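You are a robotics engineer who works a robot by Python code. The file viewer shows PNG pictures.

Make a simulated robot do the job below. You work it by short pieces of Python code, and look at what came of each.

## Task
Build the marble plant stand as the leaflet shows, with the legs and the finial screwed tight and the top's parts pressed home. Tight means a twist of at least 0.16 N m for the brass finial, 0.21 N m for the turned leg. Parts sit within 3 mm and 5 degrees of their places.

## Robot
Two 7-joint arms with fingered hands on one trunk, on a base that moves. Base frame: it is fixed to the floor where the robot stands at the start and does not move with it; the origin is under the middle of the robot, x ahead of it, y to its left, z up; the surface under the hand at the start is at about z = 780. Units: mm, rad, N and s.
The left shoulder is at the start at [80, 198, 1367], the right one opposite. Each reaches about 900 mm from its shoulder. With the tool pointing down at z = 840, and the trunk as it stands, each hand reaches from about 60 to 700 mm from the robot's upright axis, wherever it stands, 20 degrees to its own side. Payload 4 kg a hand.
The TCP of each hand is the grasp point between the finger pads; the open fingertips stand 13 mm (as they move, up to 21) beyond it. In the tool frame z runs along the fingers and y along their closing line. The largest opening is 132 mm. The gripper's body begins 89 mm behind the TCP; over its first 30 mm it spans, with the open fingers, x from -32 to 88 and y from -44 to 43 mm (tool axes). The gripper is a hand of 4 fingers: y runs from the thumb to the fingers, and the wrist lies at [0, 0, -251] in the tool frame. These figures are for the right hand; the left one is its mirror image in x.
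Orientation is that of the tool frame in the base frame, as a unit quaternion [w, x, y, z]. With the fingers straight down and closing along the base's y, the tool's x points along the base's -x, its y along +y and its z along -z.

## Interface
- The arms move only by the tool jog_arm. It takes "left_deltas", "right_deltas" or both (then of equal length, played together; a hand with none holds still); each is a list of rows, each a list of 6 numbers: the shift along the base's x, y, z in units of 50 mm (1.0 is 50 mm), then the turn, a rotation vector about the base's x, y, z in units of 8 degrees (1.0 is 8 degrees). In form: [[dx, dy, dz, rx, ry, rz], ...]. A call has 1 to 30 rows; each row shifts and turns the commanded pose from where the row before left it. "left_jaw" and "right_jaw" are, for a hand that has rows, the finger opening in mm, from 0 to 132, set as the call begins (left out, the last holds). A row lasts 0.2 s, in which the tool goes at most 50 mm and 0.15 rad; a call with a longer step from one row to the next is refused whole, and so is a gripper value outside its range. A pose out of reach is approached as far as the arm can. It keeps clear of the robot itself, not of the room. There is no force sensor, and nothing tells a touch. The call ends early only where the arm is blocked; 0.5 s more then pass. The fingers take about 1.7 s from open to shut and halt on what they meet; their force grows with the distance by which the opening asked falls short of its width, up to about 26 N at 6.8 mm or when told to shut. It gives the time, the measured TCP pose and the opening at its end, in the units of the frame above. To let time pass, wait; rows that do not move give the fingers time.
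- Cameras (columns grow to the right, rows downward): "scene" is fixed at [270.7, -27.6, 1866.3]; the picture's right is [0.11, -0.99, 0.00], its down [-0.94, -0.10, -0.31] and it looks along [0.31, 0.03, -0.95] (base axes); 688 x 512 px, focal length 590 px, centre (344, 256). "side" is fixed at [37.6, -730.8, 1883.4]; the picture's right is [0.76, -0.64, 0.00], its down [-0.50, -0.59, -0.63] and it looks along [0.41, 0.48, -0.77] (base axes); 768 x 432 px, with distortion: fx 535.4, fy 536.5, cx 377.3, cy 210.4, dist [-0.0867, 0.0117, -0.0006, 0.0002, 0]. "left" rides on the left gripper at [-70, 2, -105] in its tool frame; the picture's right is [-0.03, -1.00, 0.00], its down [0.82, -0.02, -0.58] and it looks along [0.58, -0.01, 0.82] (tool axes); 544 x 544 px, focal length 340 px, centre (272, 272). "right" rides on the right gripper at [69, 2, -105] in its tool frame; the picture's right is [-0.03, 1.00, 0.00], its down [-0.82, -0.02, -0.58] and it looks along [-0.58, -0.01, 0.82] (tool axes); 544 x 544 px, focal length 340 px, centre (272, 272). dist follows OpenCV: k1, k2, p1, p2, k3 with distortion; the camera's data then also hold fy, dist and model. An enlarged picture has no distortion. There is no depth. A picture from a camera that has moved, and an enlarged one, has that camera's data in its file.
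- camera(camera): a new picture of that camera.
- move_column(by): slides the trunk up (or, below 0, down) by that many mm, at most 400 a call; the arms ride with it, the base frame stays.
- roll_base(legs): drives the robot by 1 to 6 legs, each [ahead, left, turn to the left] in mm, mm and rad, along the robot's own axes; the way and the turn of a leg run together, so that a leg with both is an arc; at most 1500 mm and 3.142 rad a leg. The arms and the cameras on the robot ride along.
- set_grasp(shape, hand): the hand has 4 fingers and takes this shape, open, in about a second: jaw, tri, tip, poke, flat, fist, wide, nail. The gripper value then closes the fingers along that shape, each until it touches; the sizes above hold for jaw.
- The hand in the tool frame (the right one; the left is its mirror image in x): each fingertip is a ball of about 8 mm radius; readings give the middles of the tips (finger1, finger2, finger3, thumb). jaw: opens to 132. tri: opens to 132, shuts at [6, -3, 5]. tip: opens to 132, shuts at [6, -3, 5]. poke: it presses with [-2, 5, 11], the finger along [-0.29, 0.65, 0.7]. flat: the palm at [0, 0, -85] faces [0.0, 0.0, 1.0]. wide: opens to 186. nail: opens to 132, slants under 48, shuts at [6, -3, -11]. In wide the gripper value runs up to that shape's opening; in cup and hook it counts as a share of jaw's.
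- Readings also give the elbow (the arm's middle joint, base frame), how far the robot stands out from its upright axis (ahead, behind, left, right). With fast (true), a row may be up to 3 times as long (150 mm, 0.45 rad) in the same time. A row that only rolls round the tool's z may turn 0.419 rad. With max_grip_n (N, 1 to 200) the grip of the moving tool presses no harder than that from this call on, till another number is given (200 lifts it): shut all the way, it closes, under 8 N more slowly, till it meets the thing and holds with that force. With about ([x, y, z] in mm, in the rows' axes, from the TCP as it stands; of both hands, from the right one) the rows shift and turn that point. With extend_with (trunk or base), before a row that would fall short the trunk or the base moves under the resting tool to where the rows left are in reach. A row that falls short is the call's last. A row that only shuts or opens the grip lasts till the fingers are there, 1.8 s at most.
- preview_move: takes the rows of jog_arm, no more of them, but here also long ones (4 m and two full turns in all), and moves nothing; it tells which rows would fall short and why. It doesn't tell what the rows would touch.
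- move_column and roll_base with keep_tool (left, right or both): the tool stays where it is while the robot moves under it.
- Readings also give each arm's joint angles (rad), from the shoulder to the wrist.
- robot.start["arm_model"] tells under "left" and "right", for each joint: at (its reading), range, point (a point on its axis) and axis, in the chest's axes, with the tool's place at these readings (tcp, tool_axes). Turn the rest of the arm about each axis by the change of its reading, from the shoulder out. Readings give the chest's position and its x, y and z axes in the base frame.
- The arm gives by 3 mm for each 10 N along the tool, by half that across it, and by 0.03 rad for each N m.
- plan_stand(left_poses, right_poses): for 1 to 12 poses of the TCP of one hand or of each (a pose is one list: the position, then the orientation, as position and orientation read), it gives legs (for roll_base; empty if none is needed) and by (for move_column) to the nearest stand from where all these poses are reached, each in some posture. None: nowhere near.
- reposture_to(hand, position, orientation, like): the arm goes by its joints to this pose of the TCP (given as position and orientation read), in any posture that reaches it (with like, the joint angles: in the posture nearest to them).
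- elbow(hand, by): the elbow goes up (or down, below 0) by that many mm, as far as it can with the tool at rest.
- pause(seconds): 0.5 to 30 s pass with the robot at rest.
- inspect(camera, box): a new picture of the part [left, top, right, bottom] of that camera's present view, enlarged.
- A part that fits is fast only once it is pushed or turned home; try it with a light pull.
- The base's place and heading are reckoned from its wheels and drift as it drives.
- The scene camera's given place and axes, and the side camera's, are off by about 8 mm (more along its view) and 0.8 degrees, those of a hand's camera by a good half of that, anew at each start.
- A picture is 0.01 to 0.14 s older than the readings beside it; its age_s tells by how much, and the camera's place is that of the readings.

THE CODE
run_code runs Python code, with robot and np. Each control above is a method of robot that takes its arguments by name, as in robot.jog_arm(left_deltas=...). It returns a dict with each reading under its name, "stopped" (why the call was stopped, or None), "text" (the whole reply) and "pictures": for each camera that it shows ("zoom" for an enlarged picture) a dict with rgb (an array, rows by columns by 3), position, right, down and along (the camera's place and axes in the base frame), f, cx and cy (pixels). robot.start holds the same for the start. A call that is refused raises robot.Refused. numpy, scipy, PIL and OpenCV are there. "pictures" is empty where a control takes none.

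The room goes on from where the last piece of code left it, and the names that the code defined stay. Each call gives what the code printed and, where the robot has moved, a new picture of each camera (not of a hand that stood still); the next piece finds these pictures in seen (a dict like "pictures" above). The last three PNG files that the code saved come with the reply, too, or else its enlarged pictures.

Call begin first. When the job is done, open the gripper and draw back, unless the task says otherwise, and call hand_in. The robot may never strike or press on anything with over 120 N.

Request:
begin()

```text
The code runs in /workdir/runs/start0.
time_s: 0.0
left_position: [370.0, 117.1, 1017.6]
left_orientation: [0.001, 0.0, 1.0, -0.001]
left_width: 132.2
left_shape: jaw
left_fingertips: [[-18.7, 74.6, 4.8], [17.7, 73.5, 4.8], [17.7, -73.7, 4.4], [-17.6, -73.6, 5.1]]
left_joint angles: [-0.274, -0.873, 1.634, 1.285, 1.906, 2.798, -2.532]
left_elbow: [91.4, 199.1, 1163.4]
right_position: [352.8, -162.4, 1017.5]
right_orientation: [0.0, 0.0, 1.0, 0.0]
right_width: 131.7
right_shape: jaw
right_fingertips: [[18.8, 73.8, 5.1], [-18.2, 74.2, 5.1], [-17.7, -74.1, 5.2], [17.7, -74.1, 4.9]]
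right_joint angles: [-0.129, -0.998, 1.625, 1.421, 1.892, 2.812, 0.45]
right_elbow: [67.1, -198.5, 1161.8]
trunk travel left (down, up): [-777.0, 63.0]
robot x, y, heading: [-0.8, 2.0, -0.002]
stands out: [465.0, 275.0, 299.0, 275.0]
chest position: [0.9, -0.8, 1366.5]
chest axes: [[1.0, 0.0, -0.0009], [0.0, 1.0, 0.0001], [0.0009, -0.0001, 1.0]]
at 0 s; pictures: scene, right, left, side
```

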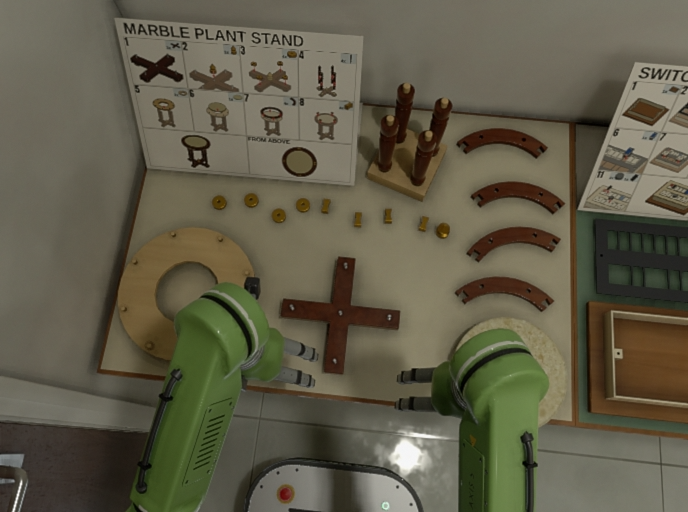

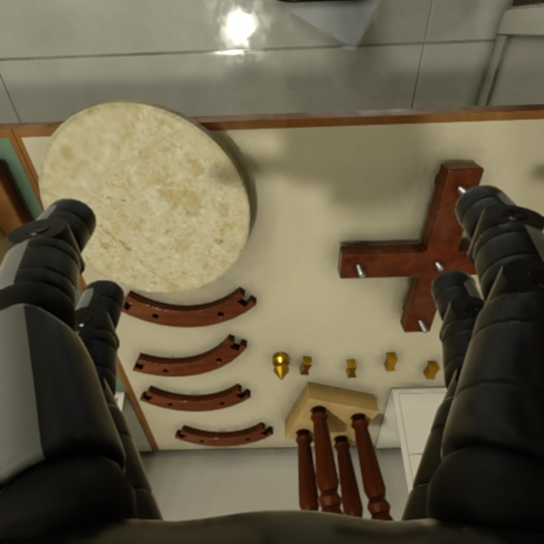

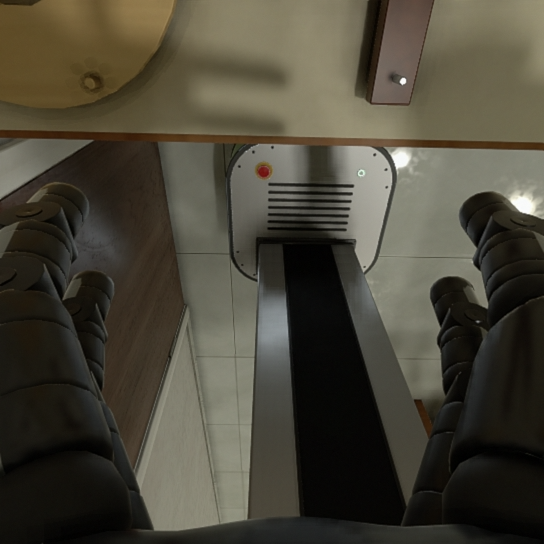

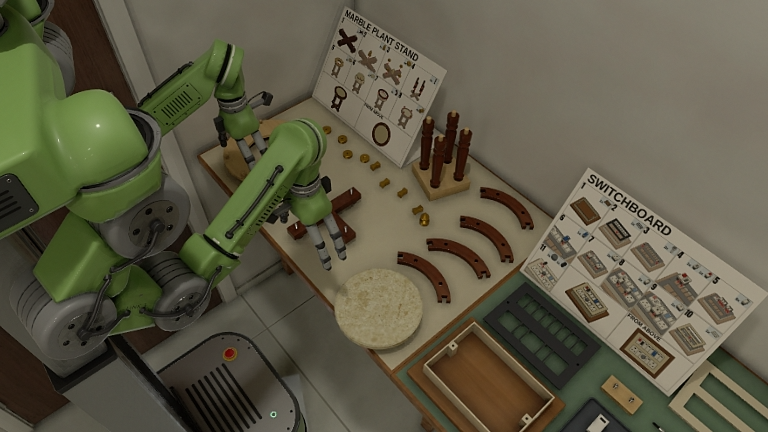

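```python
from PIL import Image
import numpy as np
def save(p,name):
    Image.fromarray(p['rgb']).save(name)
r=robot.inspect(camera='scene',box=[110,10,370,190])
print(r['text']); p=r['pictures']['zoom']; print(p['rgb'].shape); save(p,'a.png')
r=robot.inspect(camera='scene',box=[120,35,245,130]); save(r['pictures']['zoom'],'b.png')
r=robot.inspect(camera='scene',box=[240,40,365,140]); save(r['pictures']['zoom'],'c.png')
print(robot.start.keys())
print(robot.start['arm_model'])
```

```text
2.65 times; it has an f, cx and cy of its own
(512, 688, 3)
dict_keys(['stopped', 'text', 'time_s', 'left_position', 'left_orientation', 'left_width', 'left_shape', 'left_fingertips', 'left_joint angles', 'left_elbow', 'right_position', 'right_orientation', 'right_width', 'right_shape', 'right_fingertips', 'right_joint angles', 'right_elbow', 'trunk travel left (down, up)', 'robot x, y, heading', 'stands out', 'chest position', 'chest axes', 'pictures', 'arm_model'])
{'left': {'at': [-0.27349, -0.87354, 1.63276, 1.28526, 1.90573, 2.79724, -2.53317], 'range': [[-1.8675, 1.8675], [-1.15192, 2.16421], [-0.45379, 1.65806], [0.03491, 2.56563], [-2.86234, 2.86234], [-2.86234, 2.86234], [-3.00197, 3.00197]], 'point': [[78.7, 197.7, 100.2], [78.8, 197.6, 0.2], [-45.0, 232.4, -107.8], [91.5, 194.1, -204.7], [191.0, 166.2, -192.1], [368.7, 116.4, -97.3], [368.8, 116.3, -167.3]], 'axis': [[-0.0009, 0.0001, 1.0], [-0.2701, -0.9628, -0.0001], [-0.2701, -0.9628, -0.0001], [-0.2701, -0.9628, -0.0001], [-0.8564, 0.2403, -0.4569], [-0.7113, 0.495, 0.499], [-0.0014, 0.0005, 1.0]], 'slides': [False, False, False, False, False, False, False], 'tcp': [369.0, 116.2, -348.6], 'tool_axes': [[-1.0, -0.0002, -0.0013], [-0.0002, 1.0, -0.0005], [0.0014, -0.0005, -1.0]]}, 'right': {'at': [-0.12898, -0.9978, 1.62577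, 1.42035, 1.89281, 2.81138, 0.45099], 'range': [[-1.8675, 1.8675], [-1.15192, 2.16421], [-0.45379, 1.65806], [0.03491, 2.56563], [-2.86234, 2.86234], [-2.86234, 2.86234], [-3.00197, 3.00197]], 'point': [[78.7, -197.4, 100.3], [78.8, -197.4, 0.2], [-61.0, -215.6, -90.9], [65.8, -199.1, -205.6], [168.2, -185.9, -192.6], [350.9, -162.2, -97.1], [351.0, -162.1, -167.1]], 'axis': [[0.0009, -0.0001, -1.0], [0.1286, -0.9917, 0.0002], [0.1286, -0.9917, 0.0002], [0.1286, -0.9917, 0.0002], [0.8804, 0.1142, 0.4603], [0.7801, 0.3773, -0.4991], [0.0013, 0.0003, -1.0]], 'slides': [False, False, False, False, False, False, False], 'tcp': [351.2, -162.1, -348.5], 'tool_axes': [[-1.0, 0.0002, -0.0013], [0.0002, 1.0, 0.0003], [0.0013, 0.0003, -1.0]]}}
at 0 s; pictures: a.png, b.png, c.png
```

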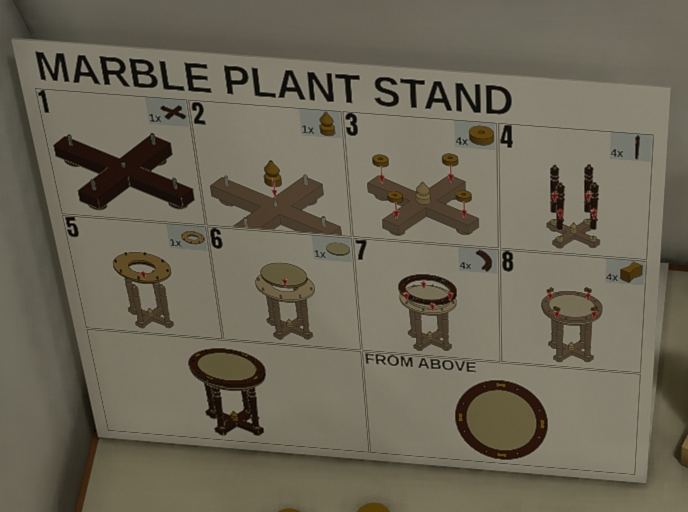

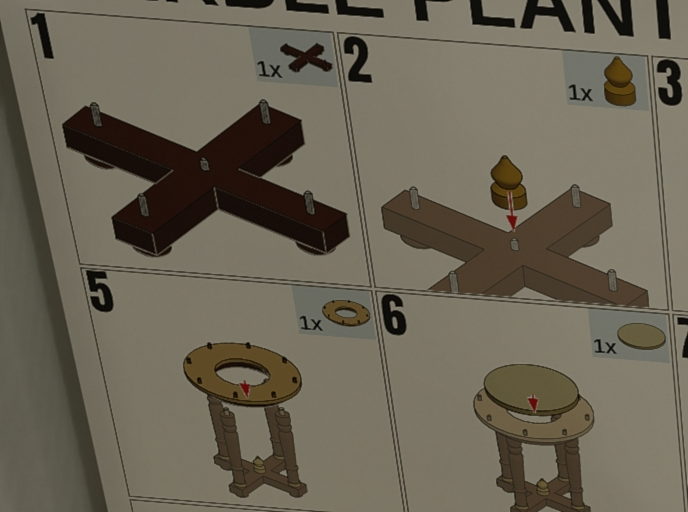

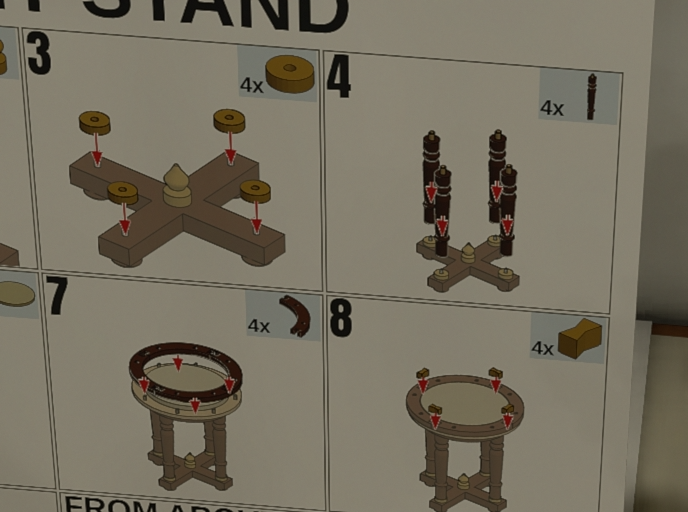

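```python
r=robot.inspect(camera='scene',box=[130,90,245,150]); save(r['pictures']['zoom'],'a.png')
r=robot.inspect(camera='scene',box=[160,125,240,180]); save(r['pictures']['zoom'],'b.png')
r=robot.inspect(camera='scene',box=[260,130,340,185]); save(r['pictures']['zoom'],'c.png')
```

```text
at 0 s; pictures: a.png, b.png, c.png
```

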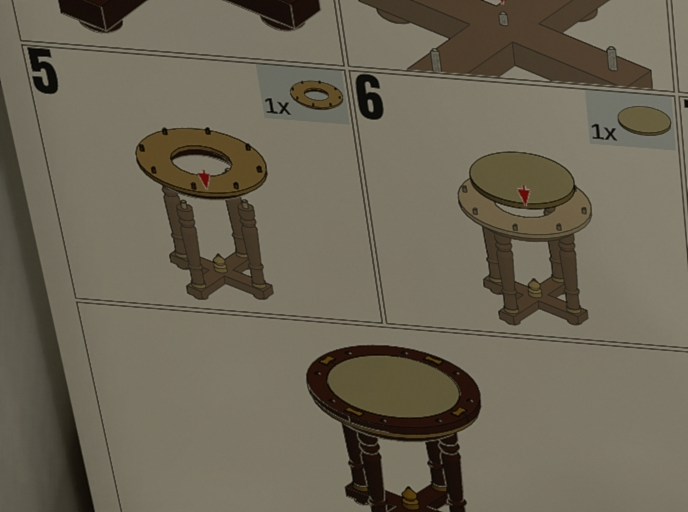

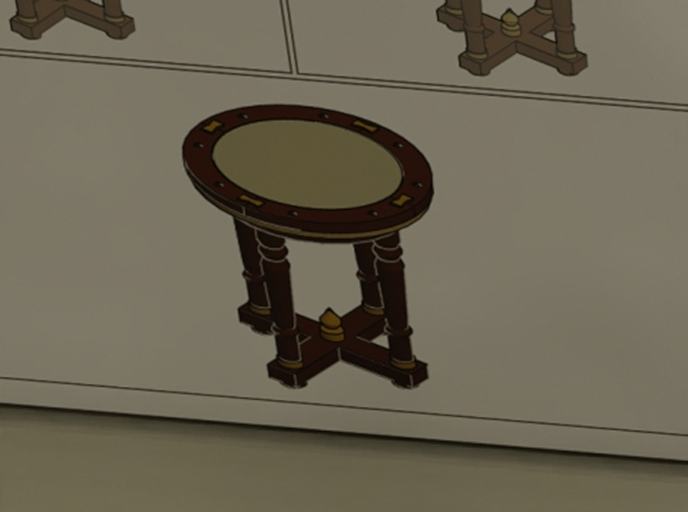

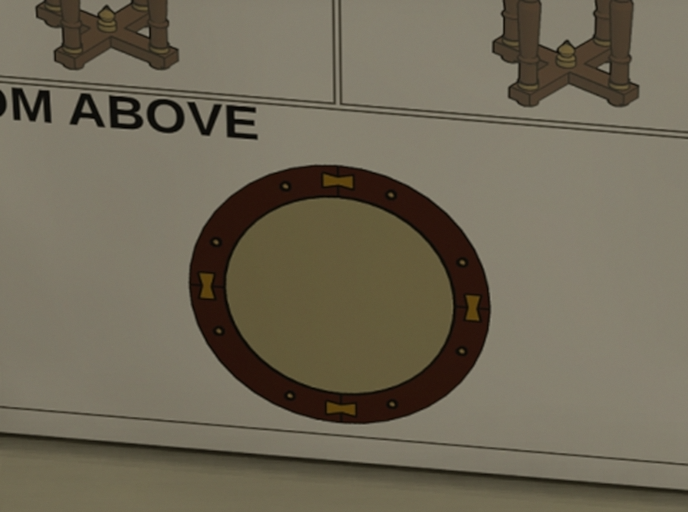

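```python
r=robot.inspect(camera='scene',box=[200,160,460,270]); save(r['pictures']['zoom'],'a.png')
r=robot.inspect(camera='scene',box=[350,70,480,210]); save(r['pictures']['zoom'],'b.png')
r=robot.inspect(camera='scene',box=[440,110,580,320]); save(r['pictures']['zoom'],'c.png')
```

```text
at 0 s; pictures: a.png, b.png, c.png
```

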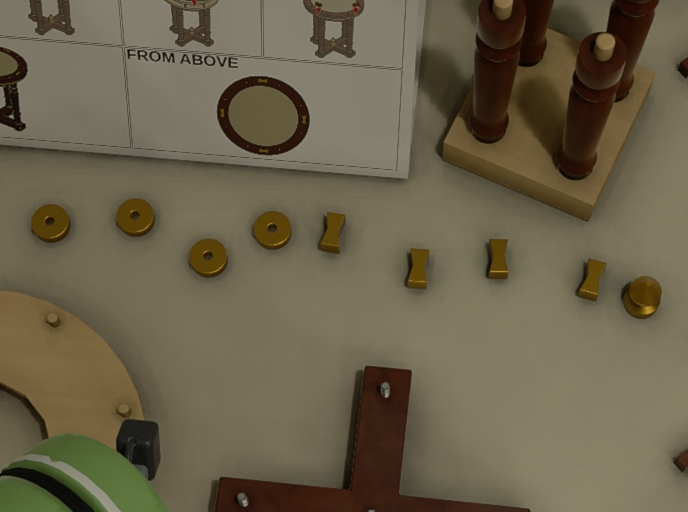

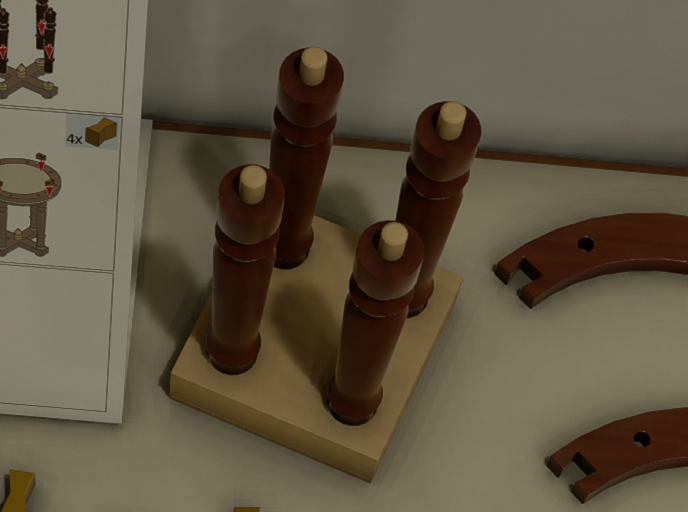

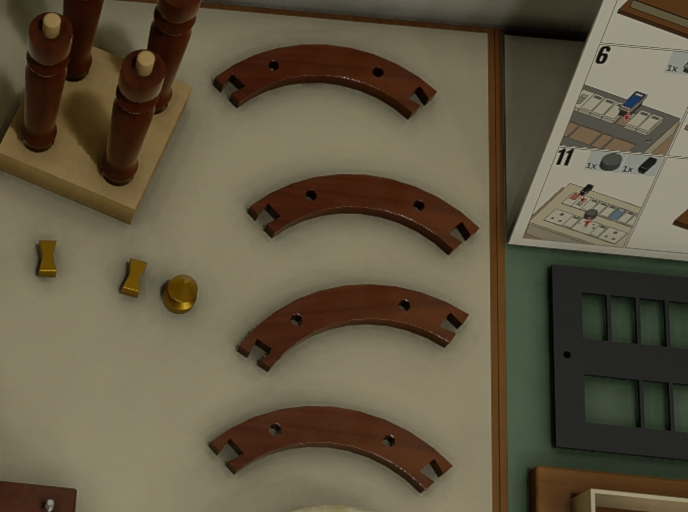

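```python
import time, cv2
from scipy.spatial.transform import Rotation as Rot
np.set_printoptions(precision=2,suppress=True,linewidth=150)
for k,p in robot.start['pictures'].items():
    print(k,{a:(b if a!='rgb' else b.shape) for a,b in p.items()})
def ray(p,u,v):
    f=p['f']; fy=p.get('fy',f)
    x=(u-p['cx'])/f; y=(v-p['cy'])/fy
    if p.get('dist') is not None:
        K=np.array([[f,0,p['cx']],[0,fy,p['cy']],[0,0,1.]])
        x,y=cv2.undistortPoints(np.array([[[u,v]]],float),K,np.array(p['dist'],float))[0,0]
    d=np.array(p['right'])*x+np.array(p['down'])*y+np.array(p['along'])
    return np.array(p['position'],float),d/np.linalg.norm(d)
def onz(p,u,v,z):
    o,d=ray(p,u,v); return o+d*(z-o[2])/d[2]
S=robot.start['pictures']['scene']
for n,(u,v,z) in dict(c=(341,313,805),n=(345,264,805),s=(335,360,805),w=(292,307,805),e=(389,318,805),fin=(443,231,790),w1=(219,202,788),w2=(251,200,788),w3=(279,215,788),w4=(303,205,788),k1=(326,206,790),k2=(358,219,790),k3=(388,216,790),k4=(424,224,790),ring=(187,292,800),marb=(510,370,790),tl=(147,169,780),bl=(99,373,780),br=(577,424,780),tr=(574,123,780)).items():
    print(n,onz(S,u,v,z))
```

```text
scene {'position': array([ 270.7,  -27.6, 1866.3]), 'right': array([ 0.11, -0.99,  0.  ]), 'down': array([-0.94, -0.1 , -0.31]), 'along': array([ 0.31,  0.03, -0.95]), 'f': 589.9, 'cx': 344.0, 'cy': 256.0, 'age_s': 0.078, 'rgb': (512, 688, 3)}
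right {'position': array([ 284.7, -160.2, 1122.6]), 'right': array([0.03, 1.  , 0.  ]), 'down': array([ 0.82, -0.02,  0.58]), 'along': array([ 0.58, -0.01, -0.82]), 'f': 339.7, 'cx': 272.0, 'cy': 272.0, 'age_s': 0.046, 'rgb': (544, 544, 3)}
left {'position': array([ 440.5,  117.6, 1123.6]), 'right': array([ 0.03, -1.  ,  0.  ]), 'down': array([-0.82, -0.02,  0.58]), 'along': array([-0.58, -0.02, -0.82]), 'f': 339.7, 'cx': 272.0, 'cy': 272.0, 'age_s': 0.046, 'rgb': (544, 544, 3)}
side {'position': array([  37.6, -730.8, 1883.4]), 'right': array([ 0.76, -0.64,  0.  ]), 'down': array([-0.5 , -0.59, -0.63]), 'along': array([ 0.41,  0.48, -0.77]), 'f': 535.4, 'cx': 377.3, 'cy': 210.4, 'fy': 536.5, 'dist': array([-0.09,  0.01, -0.  ,  0.  ,  0.  ]), 'model': 'radial', 'age_s': 0.059, 'rgb': (432, 768, 3)}
c [507.02   3.07 805.  ]
n [601.51   5.71 805.  ]
s [420.55   4.52 805.  ]
w [508.66  94.   805.  ]
e [507.05 -85.3  805.  ]
fin [ 693.38 -176.51  790.  ]
w1 [708.46 268.35 788.  ]
w2 [719.46 205.9  788.  ]
w3 [693.56 146.12 788.  ]
w4 [719.73 101.85 788.  ]
k1 [721.59  56.16 790.  ]
k2 [700.83  -9.42 790.  ]
k3 [713.38 -67.39 790.  ]
k4 [ 704.05 -138.78  790.  ]
ring [517.41 293.14 800.  ]
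marb [ 438.31 -311.26  790.  ]
tl [768.18 428.9  780.  ]
bl [355.17 429.72 780.  ]
br [ 357.37 -433.76  780.  ]
tr [ 967.64 -437.55  780.  ]
at 0 s; pictures: none, as the robot has not moved
```

```python
lib = r'''
import numpy as np, cv2, time
from PIL import Image, ImageDraw
from scipy.spatial.transform import Rotation as Rot
from scipy.optimize import least_squares
np.set_printoptions(precision=2,suppress=True,linewidth=170)
def q2R(q): return Rot.from_quat([q[1],q[2],q[3],q[0]]).as_matrix()
def R2q(R):
    x,y,z,w=Rot.from_matrix(R).as_quat(); return [float(w),float(x),float(y),float(z)]
def Rz(a): return Rot.from_euler('z',a,degrees=True).as_matrix()
def Ry(a): return Rot.from_euler('y',a,degrees=True).as_matrix()
def Rx(a): return Rot.from_euler('x',a,degrees=True).as_matrix()
DOWN=np.diag([-1.,1,-1])
def down(a): return Rz(a)@DOWN
def rv(R): return Rot.from_matrix(R).as_rotvec()
def RV(v): return Rot.from_rotvec(v).as_matrix()
AM=robot.start['arm_model']
def fk(h,q,pts=False):
    m=AM[h]; R=np.eye(3); t=np.zeros(3); P=[]
    for i in range(7):
        a=np.array(m['axis'][i]); a=a/np.linalg.norm(a); p=np.array(m['point'][i])
        P.append(R@p+t)
        Ri=RV(a*(q[i]-m['at'][i])); ti=p-Ri@p
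        t=R@ti+t; R=R@Ri
    pos=R@np.array(m['tcp'])+t; Rt=R@np.array(m['tool_axes']).T
    return (pos,Rt,np.array(P)) if pts else (pos,Rt)
def ik(h,pos,R,q0,chest):
    rg=np.array(AM[h]['range']); q0=np.clip(q0,rg[:,0]+1e-3,rg[:,1]-1e-3)
    def f(q):
        p,Rt=fk(h,q); return np.r_[p+chest-pos,200*rv(Rt@R.T),0.3*(q-q0)]
    s=least_squares(f,q0,bounds=(rg[:,0],rg[:,1]))
    return s.x,np.linalg.norm(s.fun[:6])
'''
open('lib1.py','w').write(lib); exec(lib)
for k,p in robot.start['pictures'].items():
    print(k,[list(p[a]) for a in ['position','right','down','along']])
print({k:v for k,v in robot.start.items() if k not in('pictures','arm_model','text')})
r=robot.inspect(camera='right',box=[30,90,270,330]); save(r['pictures']['zoom'],'a.png')
r=robot.inspect(camera='right',box=[250,330,380,460]); save(r['pictures']['zoom'],'b.png')
r=robot.inspect(camera='side',box=[270,130,480,360]); save(r['pictures']['zoom'],'c.png')
print(r.keys(), r['pictures']['zoom'].keys())
```

```text
scene [[np.float64(270.7), np.float64(-27.6), np.float64(1866.3)], [np.float64(0.106), np.float64(-0.9944), np.float64(0.0)], [np.float64(-0.9448), np.float64(-0.1007), np.float64(-0.3119)], [np.float64(0.3101), np.float64(0.033), np.float64(-0.9501)]]
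right [[np.float64(284.7), np.float64(-160.2), np.float64(1122.6)], [np.float64(0.0257), np.float64(0.9997), np.float64(0.0007)], [np.float64(0.816), np.float64(-0.0215), np.float64(0.5775)], [np.float64(0.5775), np.float64(-0.0142), np.float64(-0.8164)]]
left [[np.float64(440.5), np.float64(117.6), np.float64(1123.6)], [np.float64(0.0257), np.float64(-0.9997), np.float64(0.0009)], [np.float64(-0.8156), np.float64(-0.0205), np.float64(0.5783)], [np.float64(-0.5781), np.float64(-0.0156), np.float64(-0.8158)]]
side [[np.float64(37.6), np.float64(-730.8), np.float64(1883.4)], [np.float64(0.7642), np.float64(-0.6449), np.float64(0.0)], [np.float64(-0.4992), np.float64(-0.5915), np.float64(-0.6333)], [np.float64(0.4084), np.float64(0.4839), np.float64(-0.7739)]]
{'stopped': None, 'time_s': 0.0, 'left_position': [370.0, 117.1, 1017.6], 'left_orientation': [0.001, 0.0, 1.0, -0.001], 'left_width': 132.2, 'left_shape': 'jaw', 'left_fingertips': [[-18.7, 74.6, 4.8], [17.7, 73.5, 4.8], [17.7, -73.7, 4.4], [-17.6, -73.6, 5.1]], 'left_joint angles': [-0.274, -0.873, 1.634, 1.285, 1.906, 2.798, -2.532], 'left_elbow': [91.4, 199.1, 1163.4], 'right_position': [352.8, -162.4, 1017.5], 'right_orientation': [0.0, 0.0, 1.0, 0.0], 'right_width': 131.7, 'right_shape': 'jaw', 'right_fingertips': [[18.8, 73.8, 5.1], [-18.2, 74.2, 5.1], [-17.7, -74.1, 5.2], [17.7, -74.1, 4.9]], 'right_joint angles': [-0.129, -0.998, 1.625, 1.421, 1.892, 2.812, 0.45], 'right_elbow': [67.1, -198.5, 1161.8], 'trunk travel left (down, up)': [-777.0, 63.0], 'robot x, y, heading': [-0.8, 2.0, -0.002], 'stands out': [465.0, 275.0, 299.0, 275.0], 'chest position': [0.9, -0.8, 1366.5], 'chest axes': [[1.0, 0.0, -0.0009], [0.0, 1.0, 0.0001], [0.0009, -0.0001, 1.0]]}
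dict_keys(['stopped', 'text', '1.88 times; it has an f, cx and cy of its own', 'pictures']) dict_keys(['position', 'right', 'down', 'along', 'f', 'cx', 'cy', 'age_s', 'rgb'])
at 0 s; pictures: a.png, b.png, c.png
```

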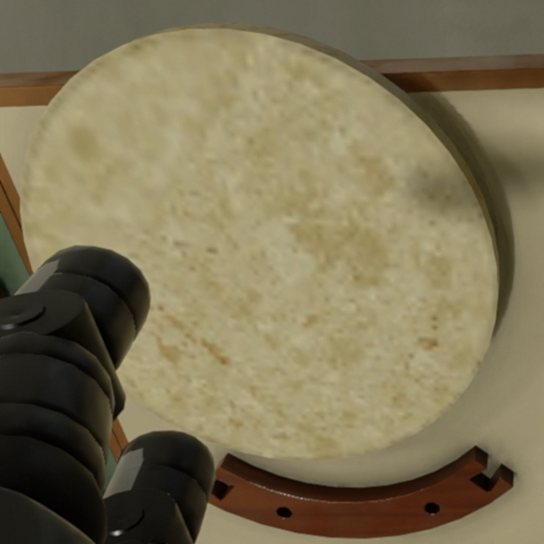

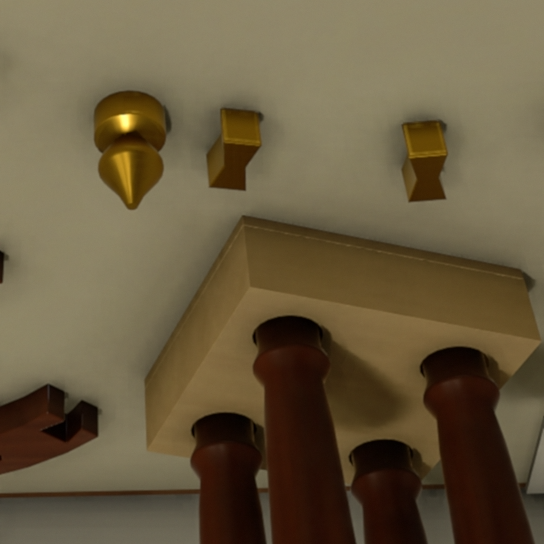

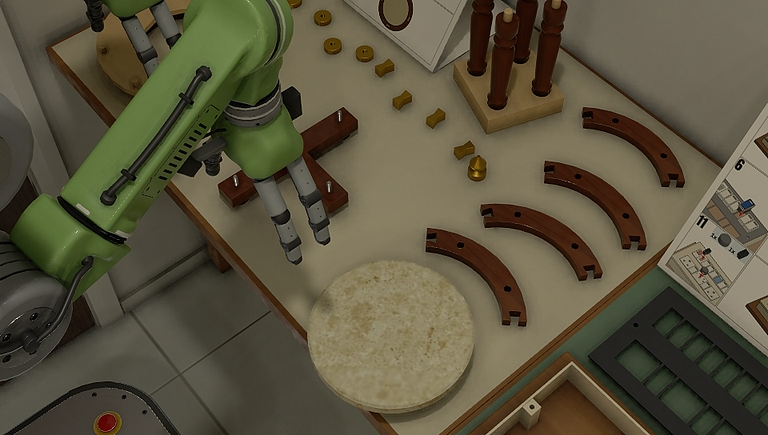

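```python
lib = r'''
def ray(p,u,v):
    f=p['f']; fy=p.get('fy',f)
    x=(u-p['cx'])/f; y=(v-p['cy'])/fy
    if p.get('dist') is not None:
        K=np.array([[f,0,p['cx']],[0,fy,p['cy']],[0,0,1.]])
        x,y=cv2.undistortPoints(np.array([[[u,v]]],float),K,np.array(p['dist'],float))[0,0]
    d=np.array(p['right'])*x+np.array(p['down'])*y+np.array(p['along'])
    return np.array(p['position'],float),d/np.linalg.norm(d)
def onz(p,u,v,z):
    o,d=ray(p,u,v); return o+d*(z-o[2])/d[2]
def proj(p,X):
    X=np.atleast_2d(X)-p['position']; z=X@p['along']; x=X@p['right']/z; y=X@p['down']/z
    if p.get('dist') is not None:
        k1,k2,p1,p2,k3=p['dist']; r2=x*x+y*y; s=1+k1*r2+k2*r2*r2+k3*r2**3
        x,y=x*s+2*p1*x*y+p2*(r2+2*x*x),y*s+p1*(r2+2*y*y)+2*p2*x*y
    return np.c_[p['cx']+p['f']*x,p['cy']+p.get('fy',p['f'])*y]
def tri(obs):
    A=np.zeros((3,3)); b=np.zeros(3); L=[]
    for p,u,v in obs:
        o,d=ray(p,u,v); M=np.eye(3)-np.outer(d,d); A+=M; b+=M@o; L.append((o,M))
    X=np.linalg.solve(A,b); return X,[round(float(np.linalg.norm(M@(X-o))),2) for o,M in L]
def circ(P):
    P=np.array(P)[:,:2]; A=np.c_[2*P,np.ones(len(P))]; s=np.linalg.lstsq(A,(P**2).sum(1),rcond=None)[0]
    r=np.sqrt(s[2]+s[0]**2+s[1]**2); return s[:2],r,np.linalg.norm(P-s[:2],axis=1)-r
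def save(p,name):
    Image.fromarray(p['rgb'] if isinstance(p,dict) else p).save(name)
'''
open('lib2.py','w').write(lib); exec(lib)
p=robot.inspect(camera='right',box=[30,90,270,330])['pictures']['zoom']
pts=[(160,31),(72,75),(22,180),(300,45),(400,105),(470,190),(498,290),(475,375),(400,438),(320,458),(230,452)]
for z in (790,795): print(circ([onz(p,u,v,z) for u,v in pts]))
print('edge',onz(p,0,88,780),onz(p,540,70,780),onz(p,0,73,780),onz(p,540,55,780))
p2=r['pictures']['zoom']
pts=[(308,335),(325,288),(390,260),(450,281),(473,335),(450,388),(390,408),(330,385)]
print(circ([onz(p2,u,v,792) for u,v in pts]))
ch=np.array(robot.start['chest position'])
for h in('left','right'):
    print(fk(h,robot.start[h+'_joint angles'])[0]+ch)
q0=np.array(robot.start['right_joint angles'])
for z in (800,850,1030,1100):
  for dz in (60,0,-100,-200,-300):
    print(z,dz,[(x,round(ik('right',np.array([x,0,z]),DOWN,q0,ch+[0,0,dz])[1])) for x in (250,300,350,400,450,500,550,600,650,700)])
```

```text
(array([ 440.74, -297.39]), np.float64(108.30350887775262), array([ 0.6 ,  0.27, -0.77, -0.19, -0.89, -0.08,  1.17,  0.85, -1.54, -1.53,  2.05]))
(array([ 438.4 , -295.32]), np.float64(106.67537434862106), array([ 0.59,  0.27, -0.76, -0.19, -0.88, -0.08,  1.15,  0.84, -1.52, -1.51,  2.02]))
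edge [ 354.27 -391.97  780.  ] [ 353.09 -165.2   780.  ] [ 348.46 -389.4   780.  ] [ 347.36 -165.02  780.  ]
(array([ 433.55, -266.41]), np.float64(102.06273963952614), array([-0.73,  0.42, -0.07,  0.81, -1.74,  1.3 , -0.26,  0.25]))
[ 370.18  114.94 1018.52]
[ 351.89 -162.98 1017.81]
800 60 [(250, 0), (300, 0), (350, 0), (400, 0), (450, 0), (500, 0), (550, 0), (600, 17), (650, 45), (700, 75)]
800 0 [(250, 0), (300, 0), (350, 0), (400, 0), (450, 0), (500, 0), (550, 0), (600, 0), (650, 23), (700, 53)]
800 -100 [(250, 0), (300, 0), (350, 0), (400, 0), (450, 0), (500, 0), (550, 0), (600, 0), (650, 0), (700, 25)]
800 -200 [(250, 0), (300, 0), (350, 0), (400, 0), (450, 0), (500, 0), (550, 0), (600, 0), (650, 0), (700, 9)]
800 -300 [(250, 40), (300, 42), (350, 40), (400, 33), (450, 15), (500, 0), (550, 0), (600, 0), (650, 0), (700, 3)]
850 60 [(250, 0), (300, 0), (350, 0), (400, 0), (450, 0), (500, 0), (550, 0), (600, 0), (650, 27), (700, 56)]
850 0 [(250, 0), (300, 0), (350, 0), (400, 0), (450, 0), (500, 0), (550, 0), (600, 0), (650, 8), (700, 38)]
850 -100 [(250, 0), (300, 0), (350, 0), (400, 0), (450, 0), (500, 0), (550, 0), (600, 0), (650, 0), (700, 16)]
850 -200 [(250, 13), (300, 14), (350, 11), (400, 2), (450, 0), (500, 0), (550, 0), (600, 0), (650, 0), (700, 5)]
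850 -300 [(250, 68), (300, 68), (350, 68), (400, 62), (450, 45), (500, 7), (550, 0), (600, 0), (650, 0), (700, 3)]
1030 60 [(250, 0), (300, 0), (350, 0), (400, 0), (450, 0), (500, 0), (550, 0), (600, 0), (650, 0), (700, 13)]
1030 0 [(250, 2), (300, 3), (350, 0), (400, 0), (450, 0), (500, 0), (550, 0), (600, 0), (650, 0), (700, 6)]
1030 -100 [(250, 57), (300, 58), (350, 57), (400, 50), (450, 33), (500, 0), (550, 0), (600, 0), (650, 0), (700, 3)]
1030 -200 [(250, 111), (300, 111), (350, 111), (400, 105), (450, 77), (500, 37), (550, 16), (600, 0), (650, 0), (700, 9)]
1030 -300 [(250, 163), (300, 165), (350, 164), (400, 155), (450, 110), (500, 75), (550, 56), (600, 33), (650, 0), (700, 25)]
1100 60 [(250, 7), (300, 8), (350, 5), (400, 0), (450, 0), (500, 0), (550, 0), (600, 0), (650, 0), (700, 5)]
1100 0 [(250, 40), (300, 42), (350, 40), (400, 33), (450, 15), (500, 0), (550, 0), (600, 0), (650, 0), (700, 3)]
1100 -100 [(250, 95), (300, 95), (350, 95), (400, 89), (450, 66), (500, 25), (550, 4), (600, 0), (650, 0), (700, 6)]
1100 -200 [(250, 147), (300, 148), (350, 148), (400, 140), (450, 101), (500, 65), (550, 44), (600, 24), (650, 0), (700, 19)]
1100 -300 [(250, 201), (300, 204), (350, 199), (400, 163), (450, 128), (500, 98), (550, 79), (600, 10), (650, 14), (700, 41)]
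at 0 s; pictures: 014_zoom.png
```

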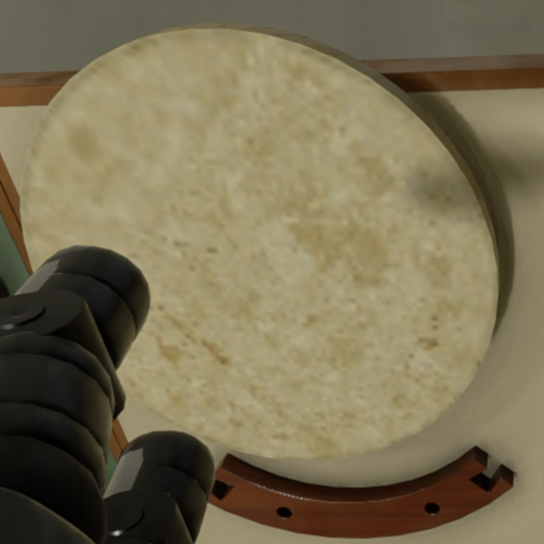

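```python
lib = r'''
ST=dict(robot.start)
CMD={h:[np.array(ST[h+'_position'],float),q2R(ST[h+'_orientation'])] for h in('left','right')}
def upd(r):
    for k,v in r.items():
        if k not in('pictures',): ST[k]=v
    if r.get('stopped'): print('STOPPED:',r['stopped'])
    return r
def pose(h): return np.array(ST[h+'_position'],float),q2R(ST[h+'_orientation'])
def sync(h=None):
    for k in ([h] if h else('left','right')): CMD[k]=list(pose(k))
def yaw(R): 
    M=R@DOWN.T; return np.degrees(np.arctan2(M[1,0]-M[0,1],M[0,0]+M[1,1]))
def show(h):
    p,R=pose(h); c,Rc=CMD[h]
    print(h,'pos',p,'yaw %.1f'%yaw(R),'zax',np.round(R[:,2],3).tolist(),'err',p-c,'rot err(deg)',np.degrees(rv(R@Rc.T)),'w',ST[h+'_width'],'q',ST[h+'_joint angles'])
def mkrows(p0,R0,p1,R1,n,turn=None):
    w=rv(R1@R0.T) if turn is None else turn
    return [list(np.r_[(p1-p0)/n/50,np.degrees(w)/n/8])]*n
def nrows(p0,R0,p1,R1,step,rstep):
    return max(1,int(np.ceil(max(np.linalg.norm(p1-p0)/step,np.degrees(np.linalg.norm(rv(R1@R0.T)))/rstep)-1e-9)))
def go2(T,step=30,rstep=7,jaw=None,tail=0,**kw):
    T={h:(np.array(CMD[h][0] if t[0] is None else t[0],float),CMD[h][1] if t[1] is None else t[1]) for h,t in T.items()}
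    n=max(nrows(*CMD[h],*T[h],step,rstep) for h in T)
    rows={h:mkrows(*CMD[h],*T[h],n)+[[0.]*6]*tail for h in T}
    for i in range(0,n+tail,30):
        a={h+'_deltas':[[float(x) for x in r] for r in rows[h][i:i+30]] for h in T}
        if jaw:
            for h in jaw: a[h+'_jaw']=float(jaw[h])
        r=upd(robot.jog_arm(**a,**kw))
        if r.get('stopped'):
            print(r['text'][:600])
            for h in T: sync(h)
            return False
    for h in T: CMD[h]=[T[h][0].copy(),T[h][1].copy()]
    return True
def go(h,p=None,R=None,step=30,rstep=7,jaw=None,tail=0,**kw):
    return go2({h:(p,R)},step,rstep,None if jaw is None else {h:jaw},tail,**kw)
def rel(h,d,**kw): return go(h,CMD[h][0]+np.array(d,float),None,**kw)
def prev(h,p,R):
    p=np.array(p,float); n=min(30,nrows(*CMD[h],p,R,45,8))
    r=robot.preview_move(**{h+'_deltas':[[float(x) for x in r] for r in mkrows(*CMD[h],p,R,n)]}); return r['text']
def cam(c):
    p=robot.camera(camera=c)['pictures'][c]; p['cam']=c; return p
def zoom(c,box):
    p=robot.inspect(camera=c,box=[int(round(b)) for b in box])['pictures']['zoom']; p['cam']=c; return p
'''
open('lib3.py','w').write(lib); exec(lib)
print(prev('right',[380,-297,930],DOWN))
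go('right',[380,-297,930],DOWN); show('right'); print(ST['text'])
rel('right',[0,0,0]); show('right')
rel('right',[0,0,0]); show('right')
```

```text
right hand would fall short: row 3, 4 (row 3: the arm would meet the robot's body; short by 40.0 mm and 0.0 rad; another posture of the arm reaches the last pose; with extend_with the robot looks for a place from which the rows are in reach)
right fingertips at the last pose, as now bent (base frame): [[361.0, -223.0, 926.0], [397.0, -223.0, 926.0], [397.0, -371.0, 926.0], [361.0, -371.0, 926.0]]
right pos [ 366.7 -230.8  974.7] yaw 0.0 zax [-0.002, 0.0, -1.0] err [-13.3  66.2  44.7] rot err(deg) [0.   0.11 0.  ] w 131.7 q [0.113, -0.848, 1.417, 1.426, 2.035, 2.651, 0.349]
time_s: 1.7
left_position: [370.0, 116.7, 1017.1]
left_orientation: [0.0, 0.0, 1.0, -0.001]
left_width: 132.2
left_shape: jaw
left_fingertips: [[-18.7, 74.6, 4.8], [17.7, 73.5, 4.8], [17.7, -73.7, 4.4], [-17.6, -73.6, 5.1]]
left_joint angles: [-0.274, -0.873, 1.632, 1.285, 1.906, 2.798, -2.532]
left_elbow: [91.4, 199.1, 1163.4]
right_position: [366.7, -230.8, 974.7]
right_orientation: [-0.001, 0.0, 1.0, 0.0]
right_width: 131.7
right_shape: jaw
right_fingertips: [[18.8, 73.8, 5.1], [-18.2, 74.2, 5.1], [-17.7, -74.1, 5.2], [17.7, -74.1, 4.9]]
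right_joint angles: [0.113, -0.848, 1.417, 1.426, 2.035, 2.651, 0.349]
right_elbow: [72.6, -199.1, 1133.6]
right hand out of reach, approached as far as the arm can: row 4 (row 4: the arm would meet the robot's body; short by 27.0 mm and 0.0 rad)
right joints allow a turn about the tool's z of: [2.793, -0.175]
trunk travel left (down, up): [-777.0, 63.0]
robot x, y, heading: [-0.8, 2.0, -0.002]
stands out: [466.0, 275.0, 299.0, 313.0]
chest position: [1.1, -1.0, 1366.5]
chest axes: [[1.0, 0.0, -0.001], [0.0, 1.0, 0.0002], [0.001, -0.0002, 1.0]]
right pos [ 366.  -229.3  974.4] yaw 0.0 zax [-0.002, 0.0, -1.0] err [-14.   67.7  44.4] rot err(deg) [0.   0.11 0.  ] w 131.7 q [0.112, -0.848, 1.414, 1.428, 2.035, 2.651, 0.353]
right pos [ 366.1 -229.3  974.4] yaw 0.0 zax [-0.002, 0.0, -1.0] err [-13.9  67.7  44.4] rot err(deg) [0.   0.11 0.  ] w 131.7 q [0.112, -0.848, 1.414, 1.428, 2.035, 2.651, 0.353]
at 2 s; pictures: scene, right, side
```

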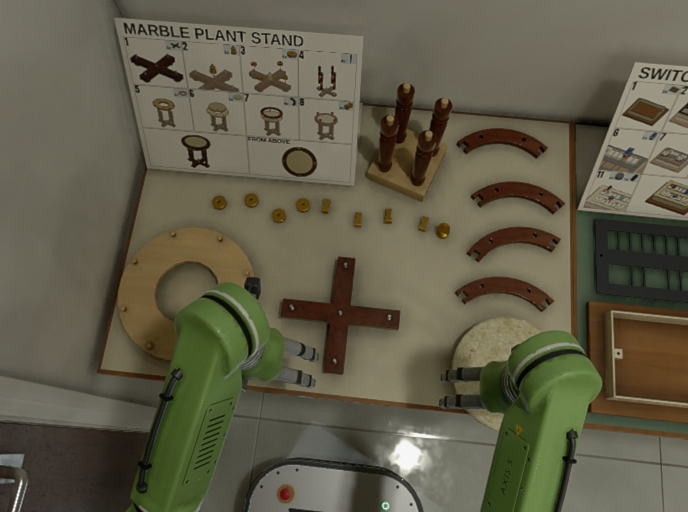

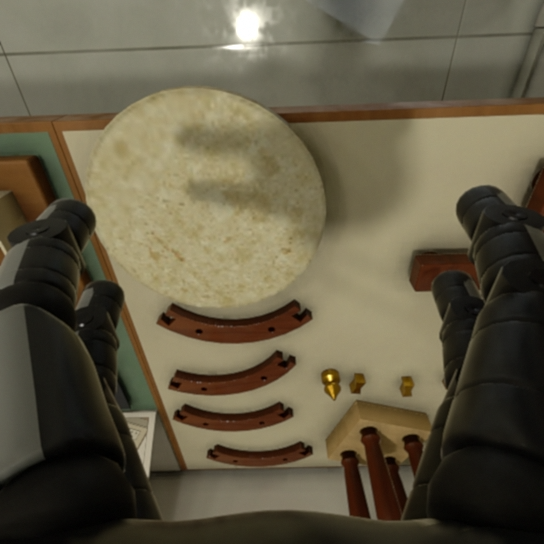

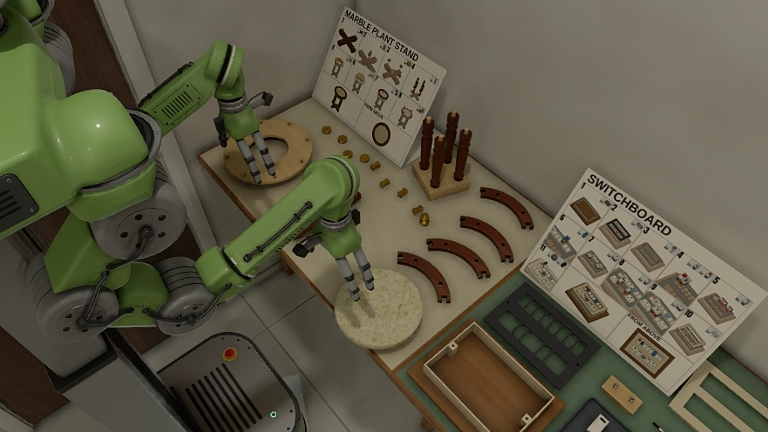

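```python
lib = r'''
def notes(r):
    return [l for l in r['text'].split('\n') if any(s in l for s in('out of reach','short','blocked','allow a turn','backed','stopped'))]
def go2(T,step=30,rstep=7,jaw=None,tail=0,**kw):
    T={h:(np.array(CMD[h][0] if t[0] is None else t[0],float),CMD[h][1] if t[1] is None else t[1]) for h,t in T.items()}
    n=max(nrows(*CMD[h],*T[h],step,rstep) for h in T)
    rows={h:mkrows(*CMD[h],*T[h],n)+[[0.]*6]*tail for h in T}
    for i in range(0,n+tail,30):
        a={h+'_deltas':[[float(x) for x in r] for r in rows[h][i:i+30]] for h in T}
        if jaw:
            for h in jaw: a[h+'_jaw']=float(jaw[h])
        r=upd(robot.jog_arm(**a,**kw))
        nt=notes(r)
        if nt: print(nt)
        if r.get('stopped') or 'out of reach' in r['text']:
            for h in T: sync(h)
            return False
    for h in T: CMD[h]=[T[h][0].copy(),T[h][1].copy()]
    return True
def prev(h,p,R=None):
    p=np.array(p,float); R=CMD[h][1] if R is None else R; n=min(30,nrows(*CMD[h],p,R,45,8))
    r=robot.preview_move(**{h+'_deltas':[[float(x) for x in r] for r in mkrows(*CMD[h],p,R,n)]}); return '/%d '%n+r['text'].split('\n')[0]
'''
open('lib4.py','w').write(lib); exec(lib)
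sync('right')
for p in ([400,-297,930],[440,-297,930],[480,-297,930],[500,-200,930],[500,0,930]):
    print(p,prev('right',p,DOWN))
for a in (-170,-135,-90,-45,45,90,135,170):
    print(a,prev('right',[500,-100,930],down(a)))
print(robot.preview_move(right_deltas=[[0,0,0,0,0,1]])) 
```

```text
[400, -297, 930] /2 right hand would fall short: row 1, 2 (row 1: the arm would meet the robot's body; short by 43.0 mm and 0.0 rad; another posture of the arm reaches the last pose; with extend_with the robot looks for a place from which the rows are in reach)
[440, -297, 930] /3 every row is in reach
[480, -297, 930] /4 every row is in reach
[500, -200, 930] /4 every row is in reach
[500, 0, 930] /6 every row is in reach
-170 /22 right hand would fall short: row 20, 21, 22 (row 20: joint 6, 7 at its end (1 is at the shoulder); short by 9.0 mm and 0.14 rad; another posture of the arm reaches the last pose; with extend_with the robot looks for a place from which the rows are in reach)
-135 /17 every row is in reach
-90 /12 every row is in reach
-45 /6 every row is in reach
45 /6 every row is in reach
90 /12 every row is in reach
135 /17 every row is in reach
170 /22 every row is in reach
{'stopped': None, 'text': 'every row is in reach\nright fingertips at the last pose, as now bent (base frame): [[338.0, -158.0, 969.0], [373.0, -153.0, 969.0], [394.0, -300.0, 969.0], [358.0, -305.0, 969.0]]', 'every row is in reach': '', 'right fingertips at the last pose, as now bent (base frame)': [[338.0, -158.0, 969.0], [373.0, -153.0, 969.0], [394.0, -300.0, 969.0], [358.0, -305.0, 969.0]], 'pictures': {}}
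at 2 s; pictures: scene, side
```

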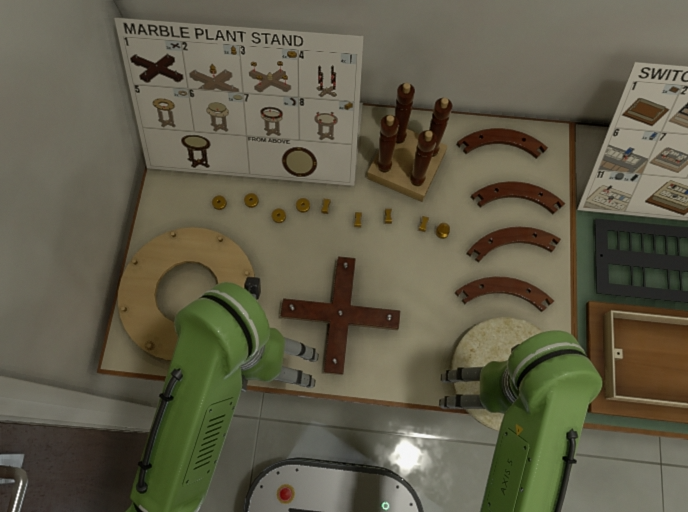

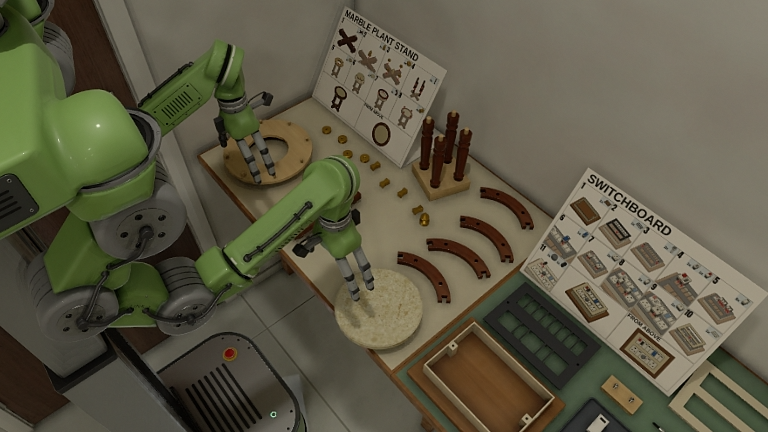

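```python
CAL={'right':[],'left':[]}
def calshot(h,X,rad):
    p=cam(h); P,R=pose(h)
    ang=np.linspace(0,2*np.pi,24); pts=proj(p,np.array(X)+np.c_[rad*np.cos(ang),rad*np.sin(ang),0*ang])
    lo=np.clip(pts.min(0),0,544); hi=np.clip(pts.max(0),0,544)
    z=zoom(h,[*lo,*hi])
    CAL[h].append(dict(full=p,z=z,P=P,R=R,cP=CMD[h][0].copy(),cR=CMD[h][1].copy(),q=ST[h+'_joint angles']))
M0=[440,-297,794]
seq=[([470,-290,930],down(0)),([470,-290,870],down(0)),([470,-290,880],down(45)),([470,-300,880],down(90)),([480,-300,900],down(135)),([480,-290,930],down(60)),([470,-280,880],down(-45)),([470,-280,880],down(-90)),([480,-280,900],down(-130)),([500,-290,940],down(-60)),([480,-290,880],Ry(20)@down(0)),([480,-290,880],Rx(20)@down(0)),([480,-290,880],Rx(-15)@down(0))]
for p,R in seq:
    ok=go('right',p,R); show('right'); 
    if not ok: break
    calshot('right',M0,105)
ims=[cv2.resize(c['full']['rgb'],(272,272)) for c in CAL['right']]
while len(ims)%5: ims.append(ims[0]*0)
save(np.vstack([np.hstack(ims[i:i+5]) for i in range(0,len(ims),5)]),'a.png')
```

```text
["right joints allow a turn about the tool's z of: [2.967, -3.665]"]
right pos [ 470.1 -288.8  929.2] yaw 0.0 zax [-0.002, 0.002, -1.0] err [ 0.1  1.2 -0.8] rot err(deg) [0.11 0.11 0.  ] w 131.7 q [0.232, -0.257, 1.042, 1.152, 2.143, 2.519, 0.34]
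["right joints allow a turn about the tool's z of: [2.618, -3.665]"]
right pos [ 469.9 -290.6  869.9] yaw 0.0 zax [-0.002, 0.002, -1.0] err [-0.1 -0.6 -0.1] rot err(deg) [0.11 0.11 0.  ] w 131.7 q [0.237, -0.211, 0.862, 1.157, 2.318, 2.274, 0.51]
["right joints allow a turn about the tool's z of: [3.491, -2.967]"]
right pos [ 469.8 -290.2  878.5] yaw 45.3 zax [-0.002, 0.006, -1.0] err [-0.2 -0.2 -1.5] rot err(deg) [0.32 0.13 0.28] w 131.7 q [0.237, -0.264, 0.991, 1.072, 2.33, 2.262, -0.271]
["right joints allow a turn about the tool's z of: [4.189, -2.094]"]
right pos [ 469.7 -298.5  878.4] yaw 90.2 zax [-0.004, 0.001, -1.0] err [-0.3  1.5 -1.6] rot err(deg) [0.08 0.24 0.16] w 131.7 q [0.255, -0.291, 1.084, 0.97, 2.363, 2.204, -1.035]
["right joints allow a turn about the tool's z of: [5.236, -1.222]"]
right pos [ 480.  -300.   899.9] yaw 135.2 zax [-0.008, 0.001, -1.0] err [ 0.   0.  -0.1] rot err(deg) [0.07 0.47 0.23] w 131.7 q [0.251, -0.298, 1.225, 0.84, 2.358, 2.213, -1.826]
["right joints allow a turn about the tool's z of: [4.014, -2.618]"]
right pos [ 479.5 -290.1  930.3] yaw 60.2 zax [0.003, 0.002, -1.0] err [-0.5 -0.1  0.3] rot err(deg) [ 0.11 -0.2   0.16] w 131.7 q [0.229, -0.267, 1.127, 1.03, 2.224, 2.416, -0.625]
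["right joints allow a turn about the tool's z of: [1.92, -4.538]"]
right pos [ 468.8 -280.2  878.7] yaw -45.2 zax [-0.003, -0.003, -1.0] err [-1.2 -0.2 -1.3] rot err(deg) [-0.17  0.19 -0.18] w 131.7 q [0.206, -0.124, 0.654, 1.358, 2.213, 2.421, 1.23]
["right joints allow a turn about the tool's z of: [1.047, -5.236]"]
right pos [ 468.5 -280.1  878.7] yaw -89.8 zax [-0.003, -0.003, -1.0] err [-1.5 -0.1 -1.3] rot err(deg) [-0.16  0.16  0.16] w 131.7 q [0.206, -0.063, 0.532, 1.445, 2.173, 2.477, 1.965]
["right joints allow a turn about the tool's z of: [0.524, -5.934]"]
right pos [ 478.5 -277.5  898.9] yaw -130.1 zax [-0.004, 0.0, -1.0] err [-1.5  2.5 -1.1] rot err(deg) [ 0.01  0.26 -0.1 ] w 131.7 q [0.201, 0.01, 0.475, 1.492, 2.066, 2.615, 2.566]
["right joints allow a turn about the tool's z of: [1.745, -4.712]"]
right pos [ 500.  -289.9  938.4] yaw -59.8 zax [-0.004, -0.002, -1.0] err [ 0.   0.1 -1.6] rot err(deg) [-0.14  0.21  0.16] w 131.7 q [0.213, -0.049, 0.81, 1.218, 2.065, 2.611, 1.328]
["right joints allow a turn about the tool's z of: [2.793, -3.491]"]
right pos [ 479.2 -288.3  878.9] yaw 0.1 zax [-0.344, 0.002, -0.939] err [-0.8  1.7 -1.1] rot err(deg) [0.13 0.15 0.09] w 131.7 q [0.188, 0.159, 0.834, 0.616, 2.049, 2.555, 0.34]
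["right joints allow a turn about the tool's z of: [2.793, -3.491]"]
right pos [ 480.9 -288.9  879.7] yaw -0.1 zax [0.006, 0.341, -0.94] err [ 0.9  1.1 -0.3] rot err(deg) [-0.08 -0.32 -0.17] w 131.7 q [0.417, -0.063, 0.789, 1.021, 2.58, 2.381, 0.335]
["right joints allow a turn about the tool's z of: [2.443, -4.014]"]
right pos [ 479.6 -289.7  880.6] yaw -0.5 zax [0.001, -0.262, -0.965] err [-0.4  0.3  0.6] rot err(deg) [-0.17 -0.17 -0.44] w 131.7 q [0.066, -0.204, 0.827, 1.18, 2.084, 2.218, 0.663]
at 29 s; pictures: scene, right, side, a.png
```

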